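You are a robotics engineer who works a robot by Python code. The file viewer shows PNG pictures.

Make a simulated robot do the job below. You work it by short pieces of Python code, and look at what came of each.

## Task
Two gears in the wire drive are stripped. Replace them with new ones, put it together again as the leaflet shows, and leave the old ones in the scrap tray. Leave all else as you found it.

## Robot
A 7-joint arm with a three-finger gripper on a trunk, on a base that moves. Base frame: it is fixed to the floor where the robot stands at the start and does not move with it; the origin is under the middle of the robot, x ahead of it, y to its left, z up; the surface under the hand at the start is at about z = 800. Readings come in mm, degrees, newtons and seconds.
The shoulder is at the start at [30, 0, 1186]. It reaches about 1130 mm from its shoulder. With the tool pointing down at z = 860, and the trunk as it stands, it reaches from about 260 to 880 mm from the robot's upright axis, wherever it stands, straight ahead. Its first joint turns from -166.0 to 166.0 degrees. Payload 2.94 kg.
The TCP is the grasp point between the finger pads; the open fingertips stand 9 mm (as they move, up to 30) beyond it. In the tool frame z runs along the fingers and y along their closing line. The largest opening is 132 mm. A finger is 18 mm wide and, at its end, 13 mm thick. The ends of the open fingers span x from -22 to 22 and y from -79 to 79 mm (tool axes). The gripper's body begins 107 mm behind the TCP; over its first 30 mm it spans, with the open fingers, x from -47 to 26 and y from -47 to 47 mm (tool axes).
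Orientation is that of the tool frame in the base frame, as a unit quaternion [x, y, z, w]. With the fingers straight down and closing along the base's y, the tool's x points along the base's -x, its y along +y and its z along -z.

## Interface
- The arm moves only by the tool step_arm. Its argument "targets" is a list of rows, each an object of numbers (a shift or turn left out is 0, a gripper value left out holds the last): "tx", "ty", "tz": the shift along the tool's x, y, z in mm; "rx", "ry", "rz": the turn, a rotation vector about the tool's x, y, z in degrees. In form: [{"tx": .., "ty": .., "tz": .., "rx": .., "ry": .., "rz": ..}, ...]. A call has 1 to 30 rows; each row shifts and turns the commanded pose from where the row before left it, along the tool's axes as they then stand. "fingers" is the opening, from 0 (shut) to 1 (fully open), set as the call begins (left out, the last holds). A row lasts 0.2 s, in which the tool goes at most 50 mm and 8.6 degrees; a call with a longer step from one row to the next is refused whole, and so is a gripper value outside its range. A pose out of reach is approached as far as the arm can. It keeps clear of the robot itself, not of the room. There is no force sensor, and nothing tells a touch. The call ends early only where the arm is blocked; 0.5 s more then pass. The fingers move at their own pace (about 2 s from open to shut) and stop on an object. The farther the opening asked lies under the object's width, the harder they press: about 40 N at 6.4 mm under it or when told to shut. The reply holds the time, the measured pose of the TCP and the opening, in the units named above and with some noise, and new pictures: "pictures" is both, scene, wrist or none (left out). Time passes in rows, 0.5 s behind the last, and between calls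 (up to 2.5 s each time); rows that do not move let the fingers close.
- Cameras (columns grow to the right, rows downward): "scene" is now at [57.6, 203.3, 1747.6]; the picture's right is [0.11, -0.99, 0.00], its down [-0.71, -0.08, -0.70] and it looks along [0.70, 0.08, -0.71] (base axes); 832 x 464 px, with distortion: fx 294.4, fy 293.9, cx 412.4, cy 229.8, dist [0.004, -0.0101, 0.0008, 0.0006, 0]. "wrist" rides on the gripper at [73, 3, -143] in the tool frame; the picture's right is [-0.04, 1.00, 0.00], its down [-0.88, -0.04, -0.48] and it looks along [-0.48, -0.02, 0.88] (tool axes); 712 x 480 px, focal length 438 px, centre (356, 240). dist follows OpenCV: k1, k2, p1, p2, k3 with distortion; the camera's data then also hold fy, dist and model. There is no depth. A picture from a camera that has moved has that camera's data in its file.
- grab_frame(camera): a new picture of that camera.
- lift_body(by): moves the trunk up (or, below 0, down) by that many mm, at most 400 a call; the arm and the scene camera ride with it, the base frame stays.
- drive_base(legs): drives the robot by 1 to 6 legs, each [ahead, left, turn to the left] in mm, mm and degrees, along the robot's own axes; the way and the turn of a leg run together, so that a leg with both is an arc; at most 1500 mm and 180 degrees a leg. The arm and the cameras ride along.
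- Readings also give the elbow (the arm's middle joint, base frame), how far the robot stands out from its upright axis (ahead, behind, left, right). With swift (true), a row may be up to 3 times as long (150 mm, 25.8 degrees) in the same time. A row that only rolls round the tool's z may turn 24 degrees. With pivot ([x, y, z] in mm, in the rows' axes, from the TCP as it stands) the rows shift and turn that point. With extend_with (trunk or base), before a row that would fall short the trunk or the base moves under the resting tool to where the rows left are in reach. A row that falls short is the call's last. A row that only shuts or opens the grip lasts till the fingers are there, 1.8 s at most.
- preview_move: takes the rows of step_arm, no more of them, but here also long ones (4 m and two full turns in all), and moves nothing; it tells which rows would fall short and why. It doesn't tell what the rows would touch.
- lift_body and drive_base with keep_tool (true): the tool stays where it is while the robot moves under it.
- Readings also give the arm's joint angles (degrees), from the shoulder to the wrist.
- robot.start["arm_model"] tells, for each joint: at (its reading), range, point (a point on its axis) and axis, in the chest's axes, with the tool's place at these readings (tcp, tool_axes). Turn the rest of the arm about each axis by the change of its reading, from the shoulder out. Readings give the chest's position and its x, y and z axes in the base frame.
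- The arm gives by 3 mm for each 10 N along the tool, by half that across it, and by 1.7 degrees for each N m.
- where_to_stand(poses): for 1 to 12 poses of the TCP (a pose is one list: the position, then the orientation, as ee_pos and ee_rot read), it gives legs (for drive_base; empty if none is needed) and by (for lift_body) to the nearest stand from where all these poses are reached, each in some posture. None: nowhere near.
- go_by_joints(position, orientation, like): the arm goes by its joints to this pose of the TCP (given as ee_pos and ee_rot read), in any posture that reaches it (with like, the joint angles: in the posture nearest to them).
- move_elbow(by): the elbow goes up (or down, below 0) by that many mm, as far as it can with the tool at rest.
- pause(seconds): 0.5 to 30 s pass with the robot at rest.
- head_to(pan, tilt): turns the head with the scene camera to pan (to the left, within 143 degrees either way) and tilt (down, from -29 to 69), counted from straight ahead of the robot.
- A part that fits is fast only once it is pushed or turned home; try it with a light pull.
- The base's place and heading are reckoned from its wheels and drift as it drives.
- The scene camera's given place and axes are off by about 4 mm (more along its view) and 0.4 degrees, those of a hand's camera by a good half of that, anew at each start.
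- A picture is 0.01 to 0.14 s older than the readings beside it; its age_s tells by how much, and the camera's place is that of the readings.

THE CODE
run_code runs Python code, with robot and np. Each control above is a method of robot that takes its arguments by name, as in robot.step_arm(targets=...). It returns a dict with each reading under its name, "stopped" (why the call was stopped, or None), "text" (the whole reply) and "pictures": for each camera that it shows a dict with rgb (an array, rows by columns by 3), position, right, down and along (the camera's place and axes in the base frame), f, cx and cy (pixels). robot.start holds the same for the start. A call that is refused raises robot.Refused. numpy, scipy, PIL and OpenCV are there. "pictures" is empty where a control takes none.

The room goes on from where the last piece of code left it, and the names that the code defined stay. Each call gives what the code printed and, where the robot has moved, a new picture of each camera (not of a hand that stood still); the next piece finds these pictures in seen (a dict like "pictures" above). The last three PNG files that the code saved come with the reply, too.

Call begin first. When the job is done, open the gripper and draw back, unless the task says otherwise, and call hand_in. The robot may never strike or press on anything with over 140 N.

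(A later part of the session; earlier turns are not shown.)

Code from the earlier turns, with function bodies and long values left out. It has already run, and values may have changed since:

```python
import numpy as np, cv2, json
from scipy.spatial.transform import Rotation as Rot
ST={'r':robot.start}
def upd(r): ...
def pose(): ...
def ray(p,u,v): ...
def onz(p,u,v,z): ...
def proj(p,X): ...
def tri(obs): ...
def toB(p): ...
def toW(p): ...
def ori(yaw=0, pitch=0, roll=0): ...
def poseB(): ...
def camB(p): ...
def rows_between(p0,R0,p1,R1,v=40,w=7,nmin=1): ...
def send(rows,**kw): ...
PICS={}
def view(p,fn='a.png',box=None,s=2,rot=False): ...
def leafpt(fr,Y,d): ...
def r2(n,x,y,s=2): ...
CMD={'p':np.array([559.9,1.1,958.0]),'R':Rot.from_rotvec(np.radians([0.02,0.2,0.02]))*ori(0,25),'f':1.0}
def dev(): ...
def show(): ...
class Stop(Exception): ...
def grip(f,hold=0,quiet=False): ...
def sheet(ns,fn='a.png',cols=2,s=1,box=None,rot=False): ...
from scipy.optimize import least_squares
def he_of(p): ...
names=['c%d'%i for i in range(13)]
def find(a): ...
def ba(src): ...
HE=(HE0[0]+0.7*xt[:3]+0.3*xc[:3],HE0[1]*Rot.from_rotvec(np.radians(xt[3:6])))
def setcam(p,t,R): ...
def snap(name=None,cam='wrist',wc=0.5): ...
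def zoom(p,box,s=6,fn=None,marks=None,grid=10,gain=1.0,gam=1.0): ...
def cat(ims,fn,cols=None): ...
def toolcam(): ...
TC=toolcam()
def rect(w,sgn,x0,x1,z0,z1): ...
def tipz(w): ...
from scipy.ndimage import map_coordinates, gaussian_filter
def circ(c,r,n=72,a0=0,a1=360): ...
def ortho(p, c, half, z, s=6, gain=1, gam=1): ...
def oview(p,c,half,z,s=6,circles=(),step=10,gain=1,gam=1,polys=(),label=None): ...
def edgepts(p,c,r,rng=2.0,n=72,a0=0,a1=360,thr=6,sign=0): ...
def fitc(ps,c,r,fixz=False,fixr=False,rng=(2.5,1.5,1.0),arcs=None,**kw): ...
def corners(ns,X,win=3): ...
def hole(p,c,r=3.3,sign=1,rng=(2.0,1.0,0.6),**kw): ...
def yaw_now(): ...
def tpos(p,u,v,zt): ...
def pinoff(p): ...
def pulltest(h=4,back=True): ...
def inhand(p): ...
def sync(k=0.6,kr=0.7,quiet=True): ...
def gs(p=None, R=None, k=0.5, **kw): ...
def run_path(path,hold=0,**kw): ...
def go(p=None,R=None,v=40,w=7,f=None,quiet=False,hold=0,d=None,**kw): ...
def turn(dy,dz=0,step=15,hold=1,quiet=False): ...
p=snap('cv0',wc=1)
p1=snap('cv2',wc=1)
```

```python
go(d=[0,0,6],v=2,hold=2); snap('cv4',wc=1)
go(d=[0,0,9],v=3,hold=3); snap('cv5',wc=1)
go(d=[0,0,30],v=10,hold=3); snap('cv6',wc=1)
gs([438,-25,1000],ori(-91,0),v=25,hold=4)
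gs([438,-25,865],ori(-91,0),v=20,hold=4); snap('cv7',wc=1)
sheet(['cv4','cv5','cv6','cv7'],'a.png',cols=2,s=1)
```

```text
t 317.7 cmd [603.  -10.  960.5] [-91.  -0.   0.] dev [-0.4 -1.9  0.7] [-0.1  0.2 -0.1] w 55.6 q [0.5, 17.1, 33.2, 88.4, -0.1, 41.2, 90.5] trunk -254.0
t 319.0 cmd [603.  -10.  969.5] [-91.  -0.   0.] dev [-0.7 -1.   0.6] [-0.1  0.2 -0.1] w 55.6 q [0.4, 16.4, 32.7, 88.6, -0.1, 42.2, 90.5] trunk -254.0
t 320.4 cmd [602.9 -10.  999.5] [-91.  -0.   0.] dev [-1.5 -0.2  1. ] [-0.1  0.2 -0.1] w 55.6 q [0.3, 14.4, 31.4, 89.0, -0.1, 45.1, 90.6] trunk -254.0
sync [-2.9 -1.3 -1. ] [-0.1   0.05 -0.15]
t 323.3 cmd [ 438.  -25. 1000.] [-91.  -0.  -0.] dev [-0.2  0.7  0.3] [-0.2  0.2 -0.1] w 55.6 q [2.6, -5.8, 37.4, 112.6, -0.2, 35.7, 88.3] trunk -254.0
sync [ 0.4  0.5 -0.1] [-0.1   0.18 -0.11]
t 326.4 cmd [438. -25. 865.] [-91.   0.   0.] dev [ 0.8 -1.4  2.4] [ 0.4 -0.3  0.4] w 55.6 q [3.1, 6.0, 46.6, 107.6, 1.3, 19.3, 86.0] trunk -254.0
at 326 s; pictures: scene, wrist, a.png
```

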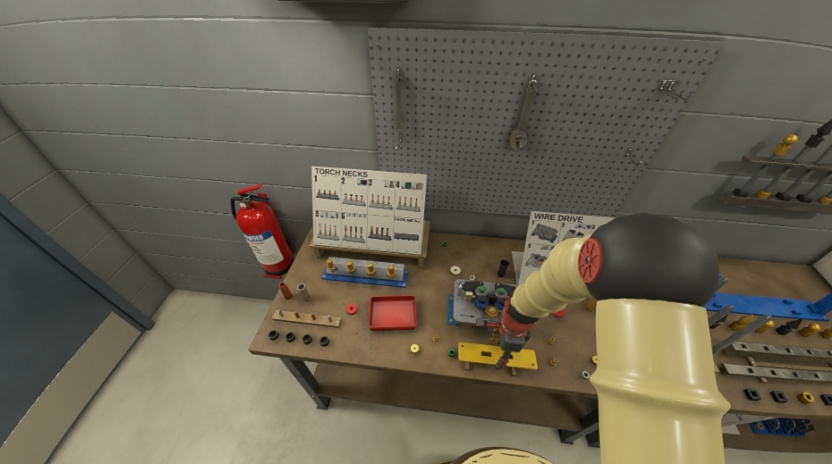

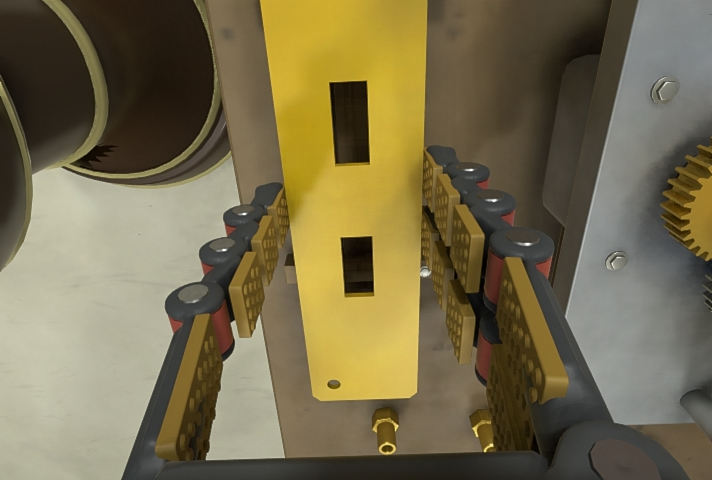

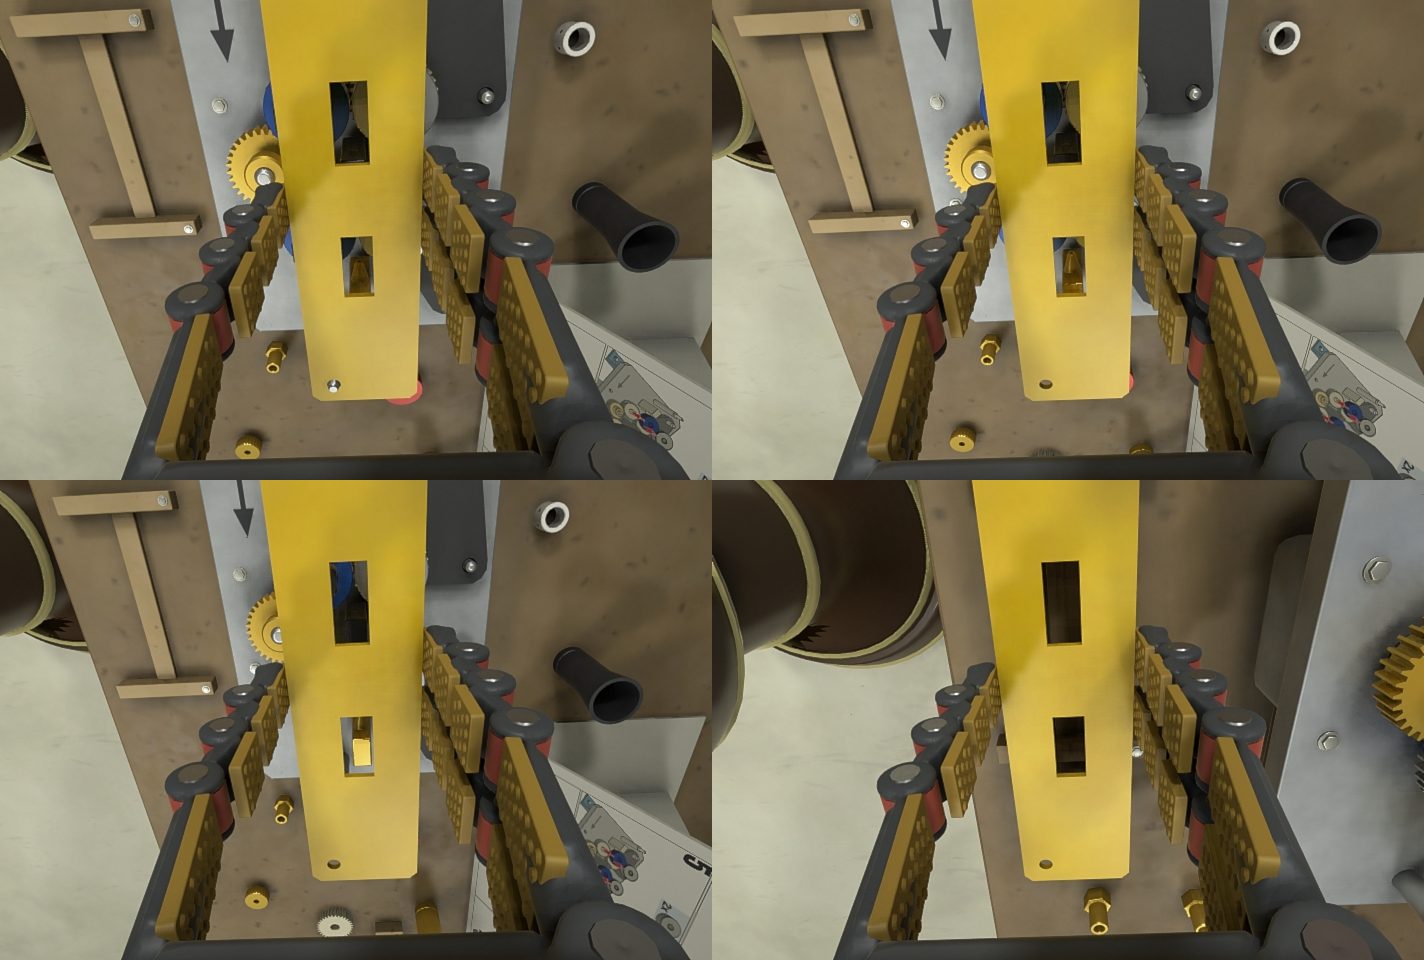

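```python
go([438,-25,846],v=6,hold=2)
for z in (842,839.5,837.5):
    go([438,-25,z],v=1.5,hold=2); print(snap(wc=0)['meas'])
a=snap('cv8',wc=1)
grip(70,hold=1); b=snap('cv9',wc=1)
go(d=[0,0,40],v=10,hold=2); snap('cv10',wc=0)
go([438,-25,1020],quiet=True,f=132)
gs([602,-10,1020],ori(-91,0),hold=4)
gs([602,-10,975],ori(-91,0),hold=4); snap('o1')
go([602,-10,975],ori(-1,0),hold=4); snap('o2')
go([602,-10,975],ori(89,0),hold=4); snap('o3')
go([602,-10,985],ori(160,0),hold=4); snap('o4')
go([602,-10,985],ori(60,0),quiet=True)
go([590,-10,990],ori(-1,-27),hold=4); snap('o5')
sheet(['cv9','cv10','o1','o3'],'a.png'); view(PICS['o2'],'b.png',(156,0,556,300),3.5,True); view(PICS['o5'],'c.png',(156,100,556,400),3.5,True)
```

```text
t 327.6 cmd [438. -25. 846.] [-91.   0.   0.] dev [-0.2  0.3  2.2] [ 0.4 -0.1  0.4] w 55.6 q [2.9, 8.0, 47.8, 106.5, 1.4, 17.3, 86.0] trunk -254.0
t 328.7 cmd [438. -25. 842.] [-91.   0.   0.] dev [0.7 0.3 2.7] [ 0.4 -0.1  0.4] w 55.6 q [3.0, 8.5, 48.1, 106.1, 1.5, 16.9, 85.9] trunk -254.0
[438.73 -25.04 844.25]
t 329.6 cmd [438.  -25.  839.5] [-91.   0.   0.] dev [-0.3 -1.3  2.2] [ 0.4 -0.1  0.4] w 55.6 q [3.1, 8.7, 48.2, 106.0, 1.5, 16.6, 85.8] trunk -254.0
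[438.95 -25.47 841.72]
t 330.5 cmd [438.  -25.  837.5] [-91.   0.   0.] dev [ 1.3 -0.6  2.4] [ 0.2 -0.1  0.3] w 55.6 q [2.8, 9.0, 48.3, 105.8, 1.0, 16.5, 86.6] trunk -254.0
[439.87 -25.09 839.88]
t 331.7 cmd [438.  -25.  837.5] [-91.   0.   0.] dev [ 1.1 -0.5  2.4] [ 0.2 -0.1  0.3] w 69.9 q [2.8, 9.0, 48.2, 105.8, 0.8, 16.6, 86.8] trunk -254.0
t 333.1 cmd [437.9 -24.9 877.5] [-91.   0.   0.] dev [1.6 0.1 2. ] [ 0.2 -0.1  0.3] w 69.9 q [3.0, 4.9, 45.7, 108.2, 0.6, 20.9, 86.8] trunk -254.0
sync [-0.  -1.8  2.6] [ 0.38 -0.14  0.06]
t 337.1 cmd [ 602.  -10. 1020.] [-91.  -0.   0.] dev [-1.5 -0.6  2.8] [-0.3 -0.2  0.1] w 131.8 q [0.3, 12.6, 30.2, 89.4, -0.2, 47.3, 90.5] trunk -254.0
sync [-1.2  0.7  2.8] [-0.21 -0.19  0.14]
t 339.1 cmd [602. -10. 975.] [-91.   0.  -0.] dev [-0.3 -0.   0.8] [0.2 0.5 0.2] w 131.8 q [0.4, 16.0, 32.1, 88.6, 0.4, 43.4, 89.8] trunk -254.0
t 342.5 cmd [602. -10. 975.] [-1. -0. -0.] dev [-0.6 -1.1  1.4] [-0.  -0.1 -0. ] w 131.8 q [0.3, 15.6, 32.4, 88.9, -0.1, 42.6, 0.4] trunk -254.0
t 346.0 cmd [602. -10. 975.] [89. -0.  0.] dev [0.8 0.7 0.5] [ 0. -0. -0.] w 131.8 q [0.4, 15.7, 32.4, 88.7, 0.1, 42.9, -89.7] trunk -254.0
t 349.1 cmd [602. -10. 985.] [160.   0.   0.] dev [-0.  -0.1  0.3] [0.3 0.2 0.1] w 131.8 q [0.5, 15.3, 31.8, 88.6, 0.4, 44.3, -161.1] trunk -254.0
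t 355.3 cmd [590. -10. 990.] [ -1. -27.  -0.] dev [ 2.2 -0.3  1.1] [-0.2  0.3 -0.1] w 131.8 q [0.3, 33.1, 23.7, 72.3, 0.0, 77.9, 0.4] trunk -254.0
at 355 s; pictures: scene, wrist, a.png, b.png, c.png
```

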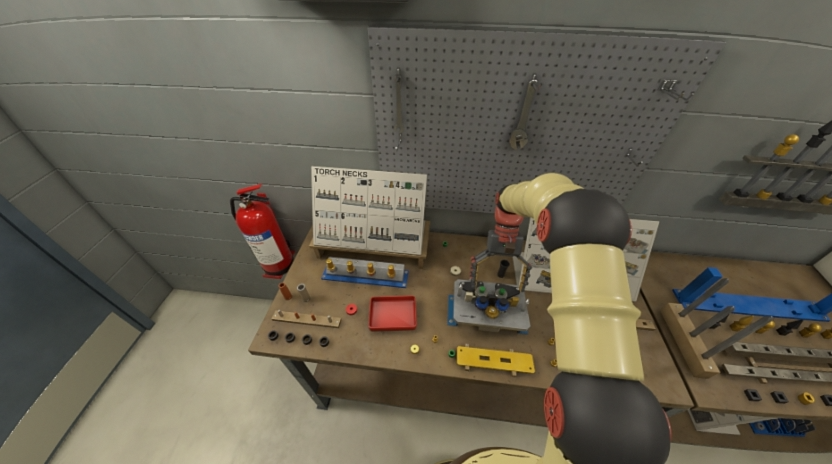

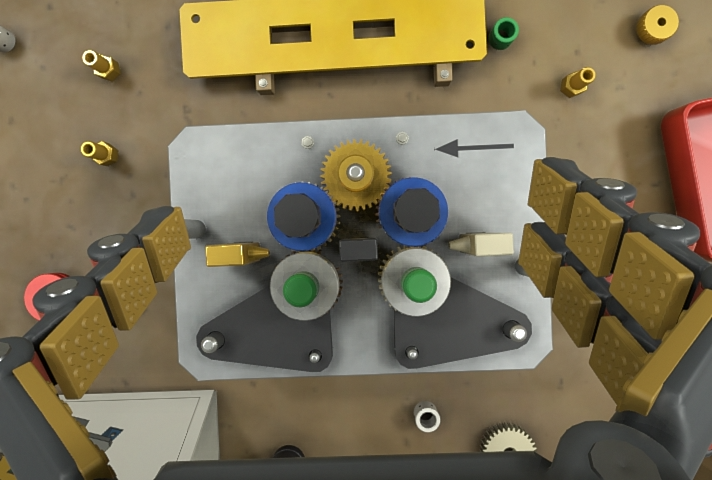

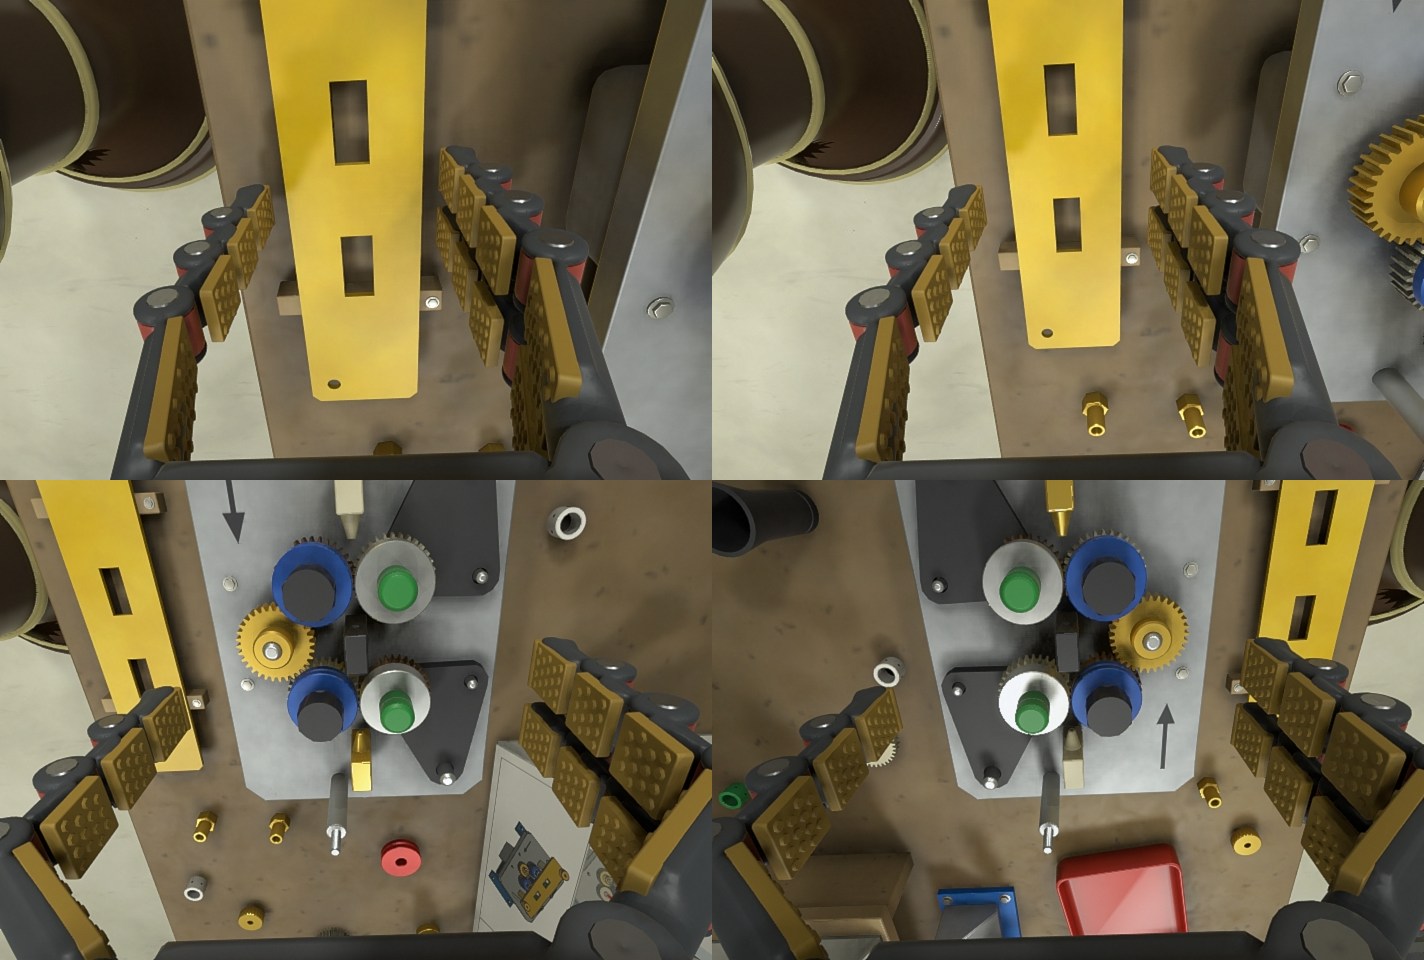

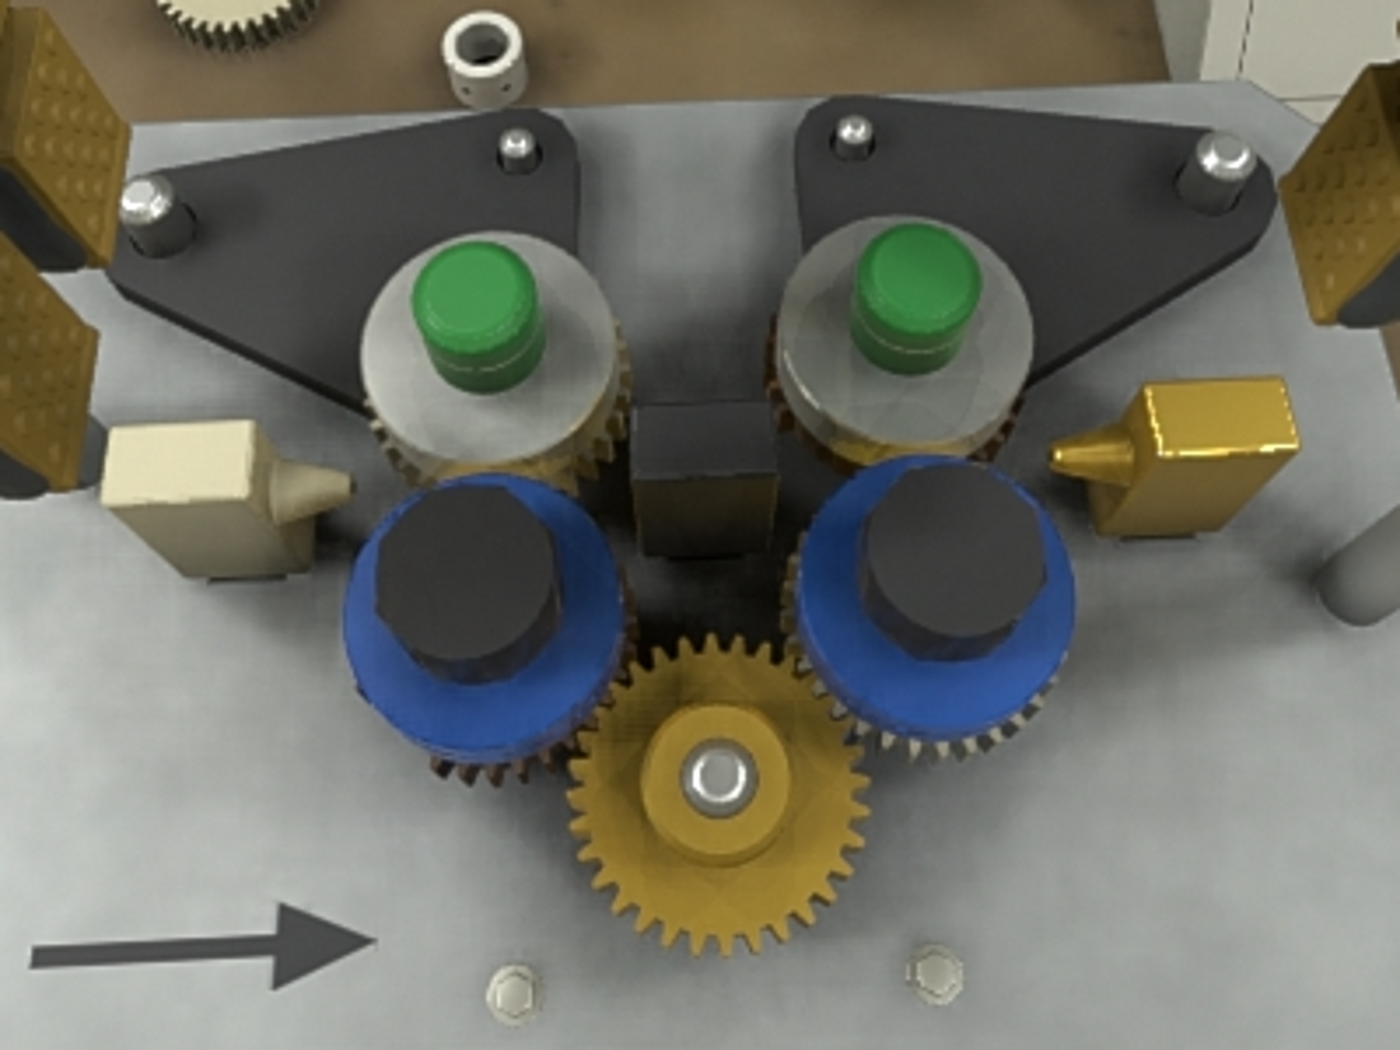

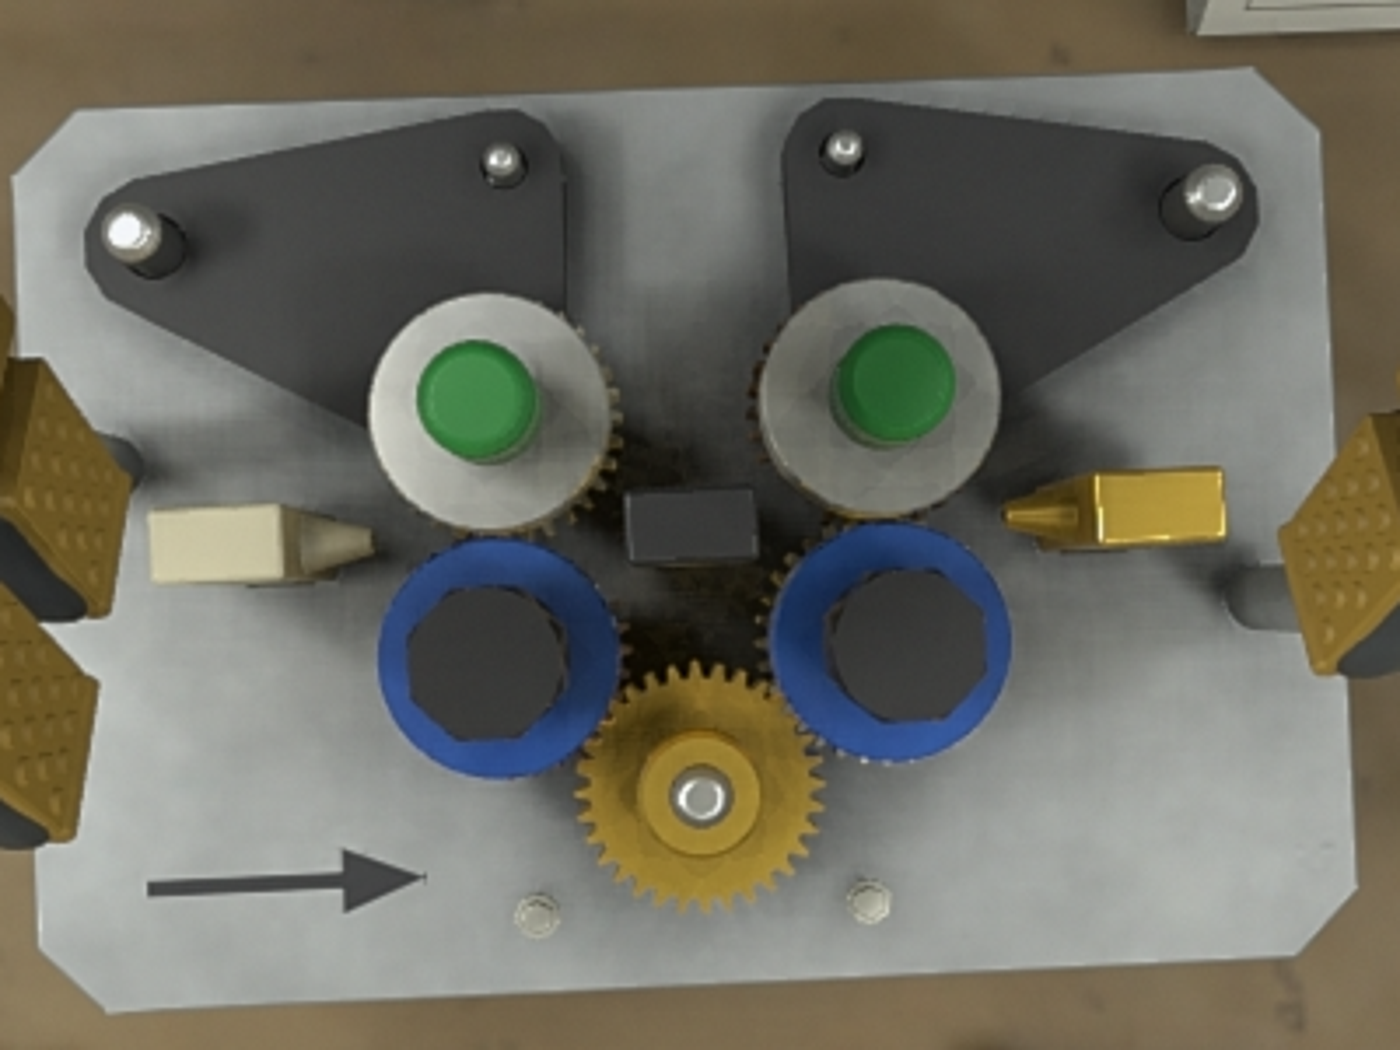

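```python
ov=['o1','o2','o3','o4','o5']
def r3(n,x,y,box,s): return (PICS[n],box[2]-x/s-.5,box[3]-y/s-.5)
B2=(156,0,556,300);B5=(156,100,556,400)
pts={'gcapL':((476,298),(477,398)),'gcapR':((918,277),(897,383)),'bcapL':((466,571),(484,664)),'bcapR':((955,551),(909,645)),
'greyL':((489,354),(491,411)),'greyR':((906,334),(880,397)),'blueL':((484,613),(499,657)),'blueR':((937,593),(891,641)),'pinsh':((717,775),(701,797)),
'spL':((517,145),(501,160)),'spR':((854,132),(844,147)),'pvL':((145,197),(128,230)),'pvR':((1229,155),(1216,190)),
'cg_bl':((632,402),(625,492)),'cg_fr':((777,474),(758,561)),'ig_bl':((108,428),(149,511)),'ig_fr':((252,501),(282,582)),'ig_nose':((354,487),(376,540)),'og_bl':((1145,383),(1094,473)),'og_fr':((1299,448),(1226,539)),'og_nose':((1050,457),(1003,514)),'arrow':((379,940),(428,877)),'boltL':((512,992),(537,915)),'boltR':((936,971),(869,901))}
G={}
for k,(a,b) in pts.items():
    G[k],e=tri([r3('o2',*a,B2,3.5),r3('o5',*b,B5,3.5)]); print(k,G[k],e)
for k,r in (('gcapL',8.5),('gcapR',8.5),('bcapL',11.5),('bcapR',11.5),('greyL',19),('greyR',19),('blueL',19),('blueR',19)):
    print(k,fitc(ov,G[k],r,rng=(1.5,1.0,0.8)))
```

```text
gcapL [622.6   20.55 922.69] [0.2, 0.2]
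gcapR [621.13 -42.54 924.23] [0.29, 0.29]
bcapL [582.71  21.38 924.88] [0.1, 0.1]
bcapR [581.7  -42.18 923.41] [0.16, 0.16]
greyL [623.14  21.09 901.32] [0.43, 0.43]
greyR [621.68 -43.19 902.92] [0.09, 0.09]
blueL [582.79  21.71 902.74] [0.24, 0.24]
blueR [581.58 -42.57 902.5 ] [0.12, 0.12]
pinsh [558.51  -9.71 906.1 ] [0.3, 0.3]
spL [667.94  17.98 889.3 ] [0.21, 0.21]
spR [667.33 -41.58 888.43] [0.23, 0.23]
pvL [657.43  79.74 896.48] [0.11, 0.11]
pvR [ 654.8  -103.96  894.8 ] [0.17, 0.17]
cg_bl [607.55  -0.78 917.22] [0.13, 0.13]
cg_fr [595.74 -20.49 917.06] [0.29, 0.29]
ig_bl [608.85  72.83 916.01] [0.47, 0.47]
ig_fr [596.83  52.42 916.04] [0.18, 0.18]
ig_nose [603.04  41.03 901.29] [0.41, 0.41]
og_bl [606.41 -74.16 915.55] [0.03, 0.03]
og_fr [594.93 -93.5  916.79] [0.31, 0.31]
og_nose [601.41 -62.77 900.23] [0.17, 0.17]
arrow [543.37  39.54 877.54] [0.43, 0.43]
boltL [535.48  20.5  877.93] [0.43, 0.43]
boltR [534.3  -39.24 878.18] [0.15, 0.15]
gcapL (array([622.49,  20.8 , 924.04]), 8.68, 335, 0.2)
gcapR (array([621.43, -42.62, 923.48]), 8.85, 333, 0.18)
bcapL (array([582.86,  21.5 , 925.46]), 11.44, 312, 0.18)
bcapR (array([581.8 , -41.93, 925.62]), 11.52, 322, 0.23)
greyL (array([622.48,  20.87, 906.76]), 19.09, 352, 0.18)
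greyR (array([621.38, -42.65, 906.56]), 19.18, 342, 0.19)
blueL (array([582.72,  21.47, 906.55]), 19.23, 306, 0.19)
blueR (array([581.67, -41.85, 906.73]), 19.28, 314, 0.23)
at 355 s; pictures: none, as the robot has not moved
```

```python
oview(PICS['o5'],(602,-10),(90,125),877,5.6).save('a.png')
oview(PICS['c12'],(602,-10),(90,125),877,5.6).save('b.png')
```

```text
at 355 s; pictures: a.png, b.png
```

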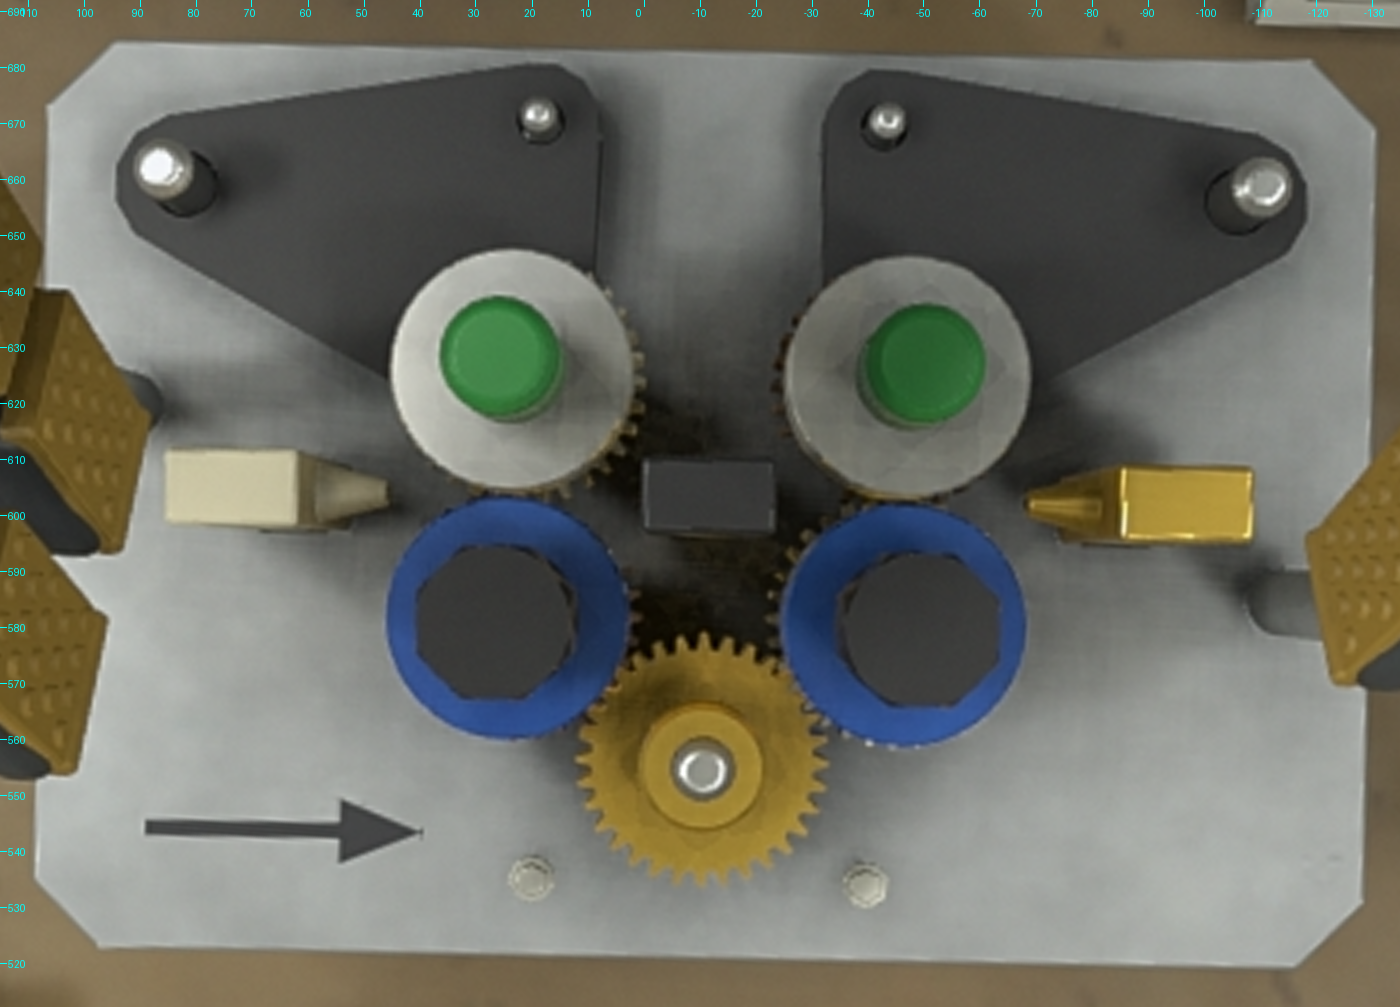

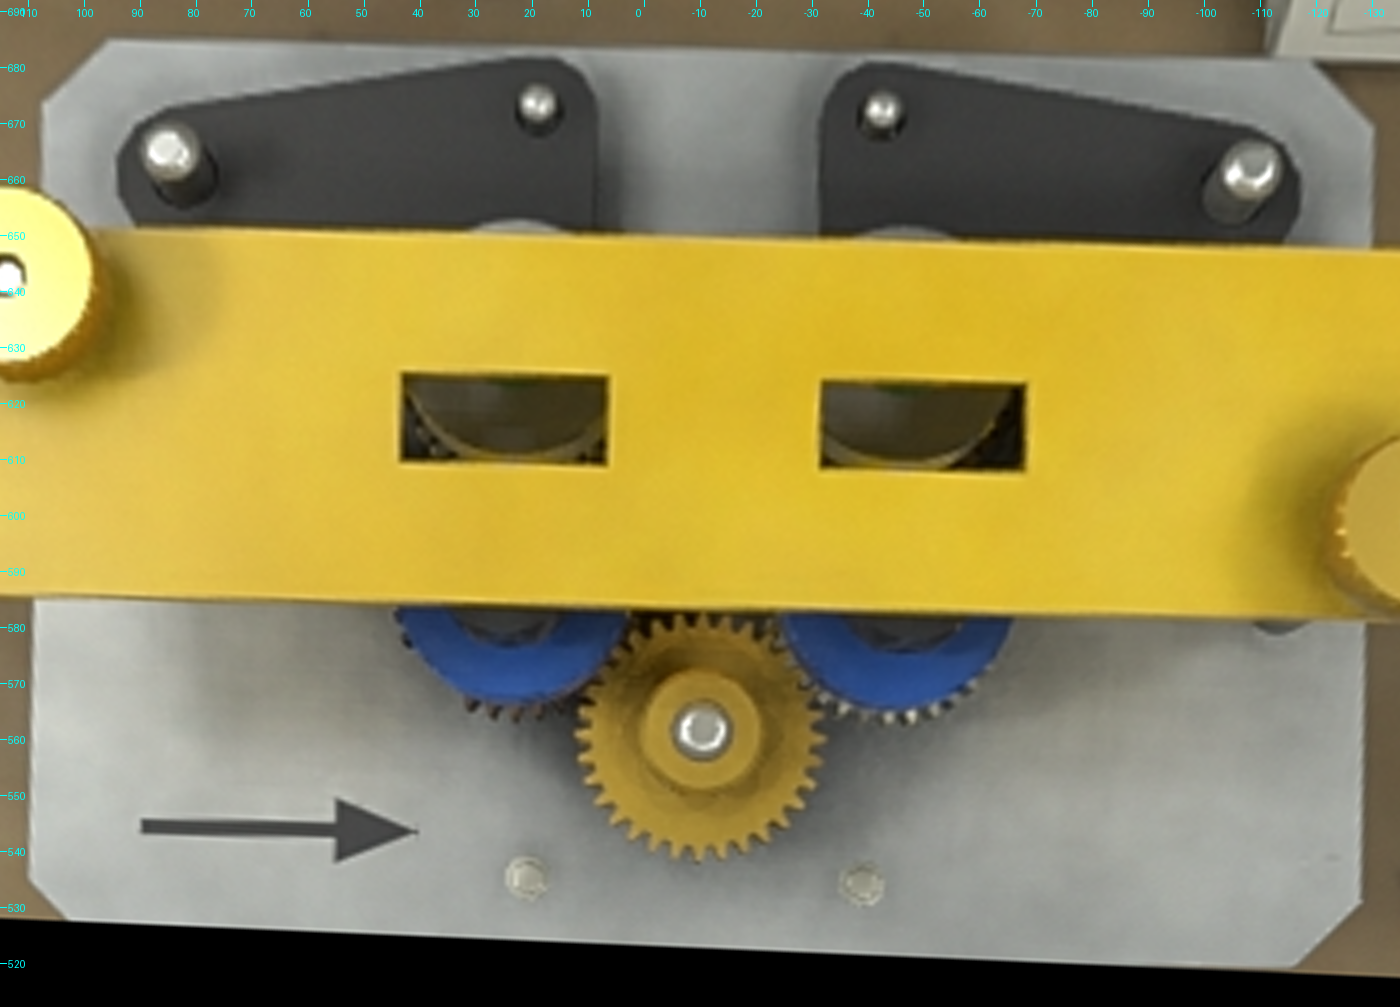

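```python
def ox(u,v): return np.array([692-v/5.6,115-u/5.6])
SEG=[]
def addpoly(px,z0,z1,pol,skip=()):
    P=[ox(*q) for q in px]; c=np.mean(P,0)
    for i in range(len(P)):
        if i in skip: continue
        a,b=P[i],P[(i+1)%len(P)]; t=(b-a)/np.linalg.norm(b-a); n=np.array([t[1],-t[0]])
        if n@((a+b)/2-c)<0: n=-n
        SEG.append(dict(a=a,b=b,n=n,z0=z0,z1=z1,pol=pol,off=np.zeros(2)))
addpoly([(113,42),(1310,60),(1375,130),(1362,903),(1294,967),(98,946),(35,877),(47,107)],877,877,-1)
addpoly([(340,799),(420,832),(339,863)],877,877,1,skip=(2,))
addpoly([(146,820),(339,824),(339,839),(146,835)],877,877,1,skip=(1,))
def shr(px,cam=(575,-12),k=1-5/276):
    out=[]
    for q in px:
        w=np.array(cam)+(ox(*q)-cam)*k; out.append(((115-w[1])*5.6,(692-w[0])*5.6))
    return out
addpoly(shr([(175,115),(525,64),(602,130),(597,250),(360,363),(140,237)]),877,882,1,skip=(1,3,5))
addpoly(shr([(1250,131),(885,70),(822,130),(823,260),(1075,370),(1280,255)]),877,882,1,skip=(1,3,5))
def segpts(cam):
    P=[];N=[];pol=[];idx=[];S=[]
    for i,s in enumerate(SEG):
        L=np.linalg.norm(s['b']-s['a']); k=max(3,int(L/2.5)); t=np.linspace(1.5/L,1-1.5/L,k)
        xy=s['a']+t[:,None]*(s['b']-s['a'])+((1-t)*s['off'][0]+t*s['off'][1])[:,None]*s['n']
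        z=s['z0'] if s['n']@(cam[:2]-s['a'])>0 else s['z1']
        P.append(np.c_[xy,np.full(k,z)]);N.append(np.tile(np.r_[s['n'],0],(k,1)));pol+=[s['pol']]*k;idx+=[i]*k;S.append(t)
    return np.vstack(P),np.vstack(N),np.array(pol),np.array(idx),np.concatenate(S)
def fmask(w):
    m=np.full((480,712),255,np.uint8); h=w/2; zt=tipz(w)
    def hull(pts): cv2.fillConvexPoly(m,cv2.convexHull(proj(TC,pts).astype(np.int32)),0)
    for sg,xw in((-1,11),(1,24)):
        hull([[x,sg*y,z] for x in(-xw,xw) for y,z in((h-1,zt+1),(h+15,zt+1),(h-1,zt-85),(h+28,zt-85),(h+22,zt-22))])
        hull([[x,sg*y,z] for x in(-xw-2,xw+2) for y,z in((h-1,zt-75),(h+28,zt-75),(10,-105),(60,-105))])
    m[440:]=0; return m
def edges(p,rng,thr=3):
    if 'lum' not in p: p['lum']=gaussian_filter(p['rgb'].astype(float)@[.15,.35,.5],0.7); p['fm']=fmask(p.get('w',132))
    P,N,pol,idx,S=segpts(p['position']); rs=np.linspace(-rng,rng,41)
    uv=proj(p,(P[:,None]+rs[None,:,None]*N[:,None]).reshape(-1,3)).reshape(len(P),41,2)
    c=uv[:,20]; ok=(c[:,0]>4)&(c[:,0]<707)&(c[:,1]>4)&(c[:,1]<475)
    ok[ok]=p['fm'][c[ok,1].astype(int),c[ok,0].astype(int)]>0
    I=map_coordinates(p['lum'],[uv[...,1],uv[...,0]],order=1,mode='nearest')
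    ds=np.linalg.norm(uv[:,-1]-uv[:,0],axis=1)/40
    g=gaussian_filter(np.gradient(I,axis=1)/ds[:,None]*pol[:,None],(0,0.5/np.median(ds)))
    k=g.argmax(1);i=np.arange(len(P)); ok&=(g[i,k]>thr)&(k>1)&(k<39)
    return uv[i,k][ok],P[ok],N[ok],idx[ok],S[ok]
def eres(t,R,uv,P,N):
    M=(R*HE[1]).as_matrix(); o=t+R.apply(HE[0]); d=np.c_[(uv-[355.5,239.5])/438.0,np.ones(len(uv))]@M.T
    Q=o+d*((P[:,2]-o[2])/d[:,2])[:,None]; return ((Q-P)*N).sum(1)
def loc(p,verbose=False,sr=0.08,rngs=(3.5,2,1.2,1.0)):
    t0,R0=p.setdefault('T0',p['T']); x=np.r_[p['T'][0]-t0,np.degrees((p['T'][1]*R0.inv()).as_rotvec())]
    for rng in rngs:
        uv,P,N,idx,S=edges(p,rng); fs=0.6 if rng>3 else 0.2
        def res(x):
            e=eres(t0+x[:3],Rot.from_rotvec(np.radians(x[3:]))*R0,uv,P,N)/fs
            return np.r_[0.5*np.sign(e)*np.sqrt(np.log1p(e*e)),x[:3]/1.5,x[3:]/sr]
        s=least_squares(res,x); x=s.x; setcam(p,t0+x[:3],Rot.from_rotvec(np.radians(x[3:]))*R0)
    e=eres(*p['T'],uv,P,N); p['ninl']=int((abs(e)<0.4).sum())
    sd=np.sqrt(np.diag(np.linalg.inv(s.jac.T@s.jac)))[:3]
    if verbose: print('loc',x.round(2),'inl',p['ninl'],'/',len(e),'med',np.median(abs(e)).round(2),'sd',sd.round(2))
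    return p
allv=names+ov+['nR0','nR2','f100','f0','nRheld','nLheld']
for it in range(3):
    E=[]
    for n in allv:
        p=loc(PICS[n],it==2); uv,P,N,idx,S=edges(p,1.0); E.append(np.c_[eres(*p['T'],uv,P,N),idx,S])
    E=np.vstack(E)
    for i,s in enumerate(SEG):
        m=E[E[:,1]==i]; r=least_squares(lambda o:np.r_[(1-m[:,2])*o[0]+m[:,2]*o[1]-m[:,0],o*0.5],[0,0],loss='cauchy',f_scale=.2); s['off']=s['off']+r.x
print(np.array([s['off'] for s in SEG]).T)
for k,r in (('gcapL',8.7),('gcapR',8.7),('bcapL',11.5),('bcapR',11.5)):
    print(k,fitc(ov,G[k],r,rng=(1.5,1.0,0.8)))
for k,r in (('greyL',19),('greyR',19),('blueL',19),('blueR',19)):
    print(k,fitc(ov,[*G[k][:2],906.5],r,rng=(1.0,0.8)))
print('hub',fitc(ov,[558.5,-9.7,902],10,rng=(1.0,0.8)))
```

```text
loc [ 0.02 -0.64 -0.7  -0.01 -0.03  0.04] inl 195 / 213 med 0.06 sd [0.2  0.22 0.11]
loc [-0.07 -0.43 -0.64  0.01  0.    0.06] inl 261 / 274 med 0.09 sd [0.21 0.23 0.12]
loc [-0.35 -0.71 -0.2   0.02  0.04  0.05] inl 278 / 285 med 0.08 sd [0.21 0.22 0.12]
loc [-0.92 -0.72 -0.75  0.02 -0.02 -0.01] inl 259 / 262 med 0.05 sd [0.2  0.19 0.13]
loc [-0.38 -0.51 -0.79 -0.01  0.01  0.04] inl 361 / 371 med 0.09 sd [0.25 0.24 0.1 ]
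loc [-0.09 -0.57 -0.65 -0.04 -0.01  0.04] inl 365 / 368 med 0.05 sd [0.2  0.2  0.09]
loc [-0.01 -0.86 -0.67 -0.05  0.02  0.04] inl 221 / 250 med 0.1 sd [0.21 0.25 0.13]
loc [-0.11 -0.81 -0.14 -0.05  0.02  0.02] inl 268 / 275 med 0.07 sd [0.21 0.23 0.12]
loc [-0.47 -1.   -0.5  -0.08  0.06  0.  ] inl 252 / 262 med 0.09 sd [0.2  0.23 0.14]
loc [-0.15 -0.96 -0.75 -0.02  0.01  0.05] inl 356 / 367 med 0.09 sd [0.24 0.24 0.1 ]
loc [ 0.72 -0.97 -0.61 -0.07  0.04  0.06] inl 212 / 221 med 0.1 sd [0.12 0.18 0.16]
loc [ 0.73 -0.26 -0.42  0.02  0.02  0.12] inl 218 / 232 med 0.06 sd [0.12 0.17 0.17]
loc [ 0.   -0.48 -1.11 -0.03 -0.02  0.05] inl 214 / 241 med 0.09 sd [0.27 0.29 0.13]
loc [ 0.12 -0.03  0.35 -0.06 -0.   -0.01] inl 286 / 300 med 0.05 sd [0.14 0.17 0.09]
loc [ 0.16 -0.33 -0.13 -0.04 -0.02  0.05] inl 210 / 213 med 0.05 sd [0.14 0.16 0.09]
loc [-0.08 -0.61  0.78  0.04  0.03 -0.01] inl 271 / 307 med 0.06 sd [0.14 0.18 0.1 ]
loc [-0.23 -0.58  0.29  0.02  0.03  0.  ] inl 259 / 265 med 0.06 sd [0.16 0.15 0.1 ]
loc [ 0.04  0.16 -0.01 -0.03 -0.03  0.05] inl 340 / 348 med 0.05 sd [0.16 0.16 0.09]
loc [-1.28  1.94 -0.52  0.   -0.01  0.11] inl 195 / 197 med 0.05 sd [0.16 0.15 0.22]
loc [ 0.84 -0.46 -1.11 -0.01 -0.02  0.1 ] inl 160 / 164 med 0.05 sd [0.13 0.13 0.22]
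loc [ 0.3   0.18 -0.36 -0.    0.03  0.1 ] inl 244 / 248 med 0.09 sd [0.19 0.27 0.14]
loc [ 0.68 -0.47 -0.9  -0.01 -0.    0.  ] inl 200 / 201 med 0.08 sd [0.22 0.3  0.15]
loc [-0.4   0.76 -1.24 -0.02 -0.01  0.21] inl 217 / 222 med 0.05 sd [0.17 0.17 0.22]
loc [ 0.32 -2.21 -1.05 -0.02 -0.01  0.09] inl 113 / 124 med 0.06 sd [0.21 0.19 0.27]
[[ 0.05 -0.05  0.03 -0.08  0.01 -0.16  0.1  -0.02  0.11  0.07  0.12 -0.24  0.02  0.57 -0.35  0.12  0.32 -0.08 -0.06]
 [-0.21  0.26 -0.    0.05  0.06  0.36 -0.1  -0.12  0.12 -0.04  0.27 -0.11  0.06  0.41 -0.28  0.02  0.85  0.   -0.18]]
gcapL (array([622.45,  20.56, 923.94]), 8.78, 340, 0.12)
gcapR (array([621.41, -42.89, 923.53]), 8.86, 338, 0.08)
bcapL (array([582.82,  21.26, 925.65]), 11.46, 328, 0.14)
bcapR (array([581.75, -42.25, 925.74]), 11.45, 316, 0.15)
greyL (array([622.42,  20.56, 907.09]), 19.08, 354, 0.14)
greyR (array([621.39, -42.93, 906.73]), 19.19, 346, 0.14)
blueL (array([582.71,  21.22, 906.83]), 19.23, 311, 0.16)
blueR (array([581.63, -42.17, 906.98]), 19.24, 312, 0.14)
hub (array([558.73,  -9.7 , 903.16]), 9.87, 313, 0.21)
at 355 s; pictures: none, as the robot has not moved
```

```python
FL=np.array([582.75,21.25]);FR=np.array([581.7,-42.2]);RL=np.array([622.45,20.55]);RR=np.array([621.4,-42.9]);PIN=np.array([558.7,-9.7])
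def lsnap(name=None,verbose=False):
    p=snap(name,wc=0.3); return loc(p,verbose)
def lsync(name=None):
    p=lsnap(name)
    if p['ninl']<60: print('weak fix',p['ninl']); return p
    CMD['p'],CMD['R']=p['T'][0].copy(),p['T'][1]; return p
def gl(P,R=None,n=2,tol=0.3,name=None,**kw):
    P=np.array(P,float); R=CMD['R'] if R is None else R; kw.setdefault('hold',3)
    go(P,R,quiet=True,**kw)
    for i in range(n+1):
        p=lsync(name); e=CMD['p']-P; a=np.degrees((CMD['R']*R.inv()).as_rotvec())
        if i==n or (abs(e).max()<tol and abs(a).max()<0.2): break
        go(P,R,hold=2,quiet=True)
    print('at',P,'err',e.round(2),a.round(2),'inl',p['ninl'],'w',ST['r']['width'],'q7',ST['r']['joint angles'][6],'t',ST['r']['clock'])
    return p
def lpull(h=4,back=True):
    z0=lsnap()['T'][0][2]; go(d=[0,0,h],v=2,hold=2,quiet=True); p=lsnap(); dz=p['T'][0][2]-z0
    free=dz>h/2
    if back and not free: go(d=[0,0,-h],hold=1,quiet=True)
    print('pull',h,'rose',round(dz,2)); return free,p
go([590,0,1000],ori(0,0),f=31,quiet=True)
gl([*FL,975],ori(89,0))
p0=gl([*FL,948],ori(89,0),v=8)
grip(17,hold=3)
p1=lsnap()
fr,p2=lpull(4)
cat([zoom(x,(270,120,440,270),3,gam=0.7) for x in (p0,p1,p2)],'a.png')
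```

```text
at [582.75  21.25 975.  ] err [ 0.05 -0.56  0.67] [-0.19 -0.16  0.14] inl 134 w 31.4 q7 -86.1 t 361.7
at [582.75  21.25 948.  ] err [ 0.59  0.24 -0.32] [0.14 0.13 0.15] inl 122 w 31.4 q7 -86.6 t 364.9
t 366.9 cmd [583.3  21.5 947.7] [89.1  0.1  0.1] dev [-0.4  2.  -0.7] [-0.3  0.2 -0.1] w 23.6 q [-3.1, 15.3, 35.0, 90.7, -0.1, 39.1, -86.2] trunk -254.0
pull 4 rose 0.08
at 368 s; pictures: scene, wrist, a.png
```

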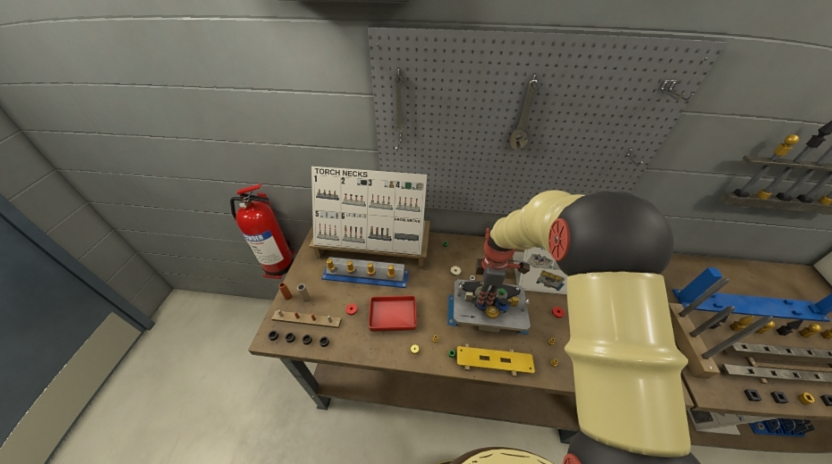

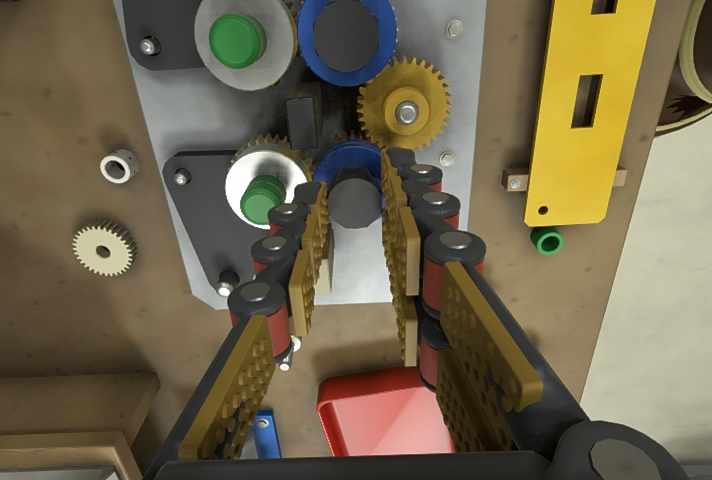

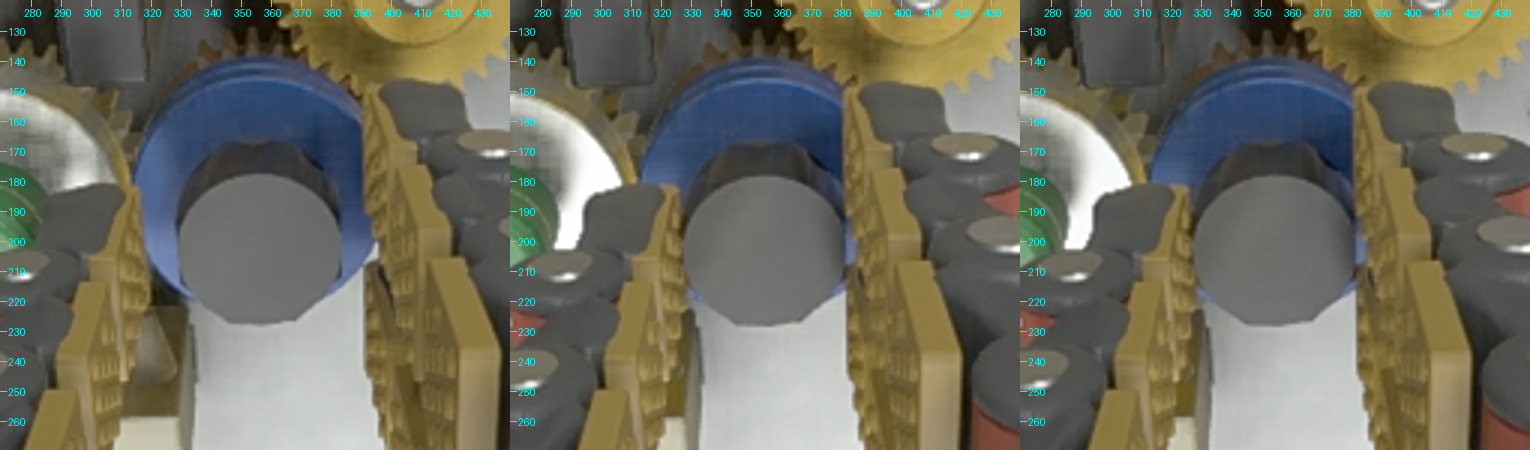

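```python
go([*FL,948],ori(89,0),quiet=True)
turn(76,0.2); totB=76; ims=[]
fr,p=lpull(3); ims.append(zoom(p,(270,120,440,270),3,gam=0.7))
for k in range(2):
    if fr: break
    grip(29.5,quiet=True); turn(-187,step=20,quiet=True)
    p=gl([*FL,948+totB/360],ori(-22,0),n=1); ims.append(zoom(p,(270,120,440,270),3,gam=0.7))
    grip(17,hold=2,quiet=True)
    turn(187,0.5); totB+=187
    fr,p=lpull(3); ims.append(zoom(p,(270,120,440,270),3,gam=0.7)); print(totB)
cat(ims,'a.png',3)
```

```text
t 371.1 cmd [582.7  21.2 948.2] [165.   0.  -0.] dev [-0.2  1.3 -1.2] [-0.6 -0.6 -0.4] w 23.6 q [-3.2, 14.7, 35.1, 91.3, -0.8, 38.2, -161.1] trunk -254.0
pull 3 rose 0.2
at [582.75  21.25 948.21] err [-0.01 -0.21  0.04] [-0.03 -0.02 -0.07] inl 212 w 29.4 q7 24.6 t 377.4
t 384.2 cmd [582.7  21.  948.8] [164.9  -0.    0. ] dev [0.4 1.9 2. ] [-0.1  0.2 -0.2] w 23.7 q [-3.1, 15.0, 35.2, 90.3, -0.4, 39.4, -161.7] trunk -254.0
pull 3 rose 0.56
263
at [582.75  21.25 948.73] err [ 0.37  0.2  -1.09] [ 0.1   0.07 -0.09] inl 211 w 29.4 q7 24.5 t 390.7
t 397.5 cmd [583.1  21.5 948.1] [164.9   0.1  -0.1] dev [0.  1.7 0.7] [-0.3  0.   0.1] w 23.6 q [-2.9, 15.0, 35.1, 90.7, 0.0, 38.9, -162.4] trunk -254.0
pull 3 rose 0.23
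450
at 399 s; pictures: scene, wrist, a.png
```

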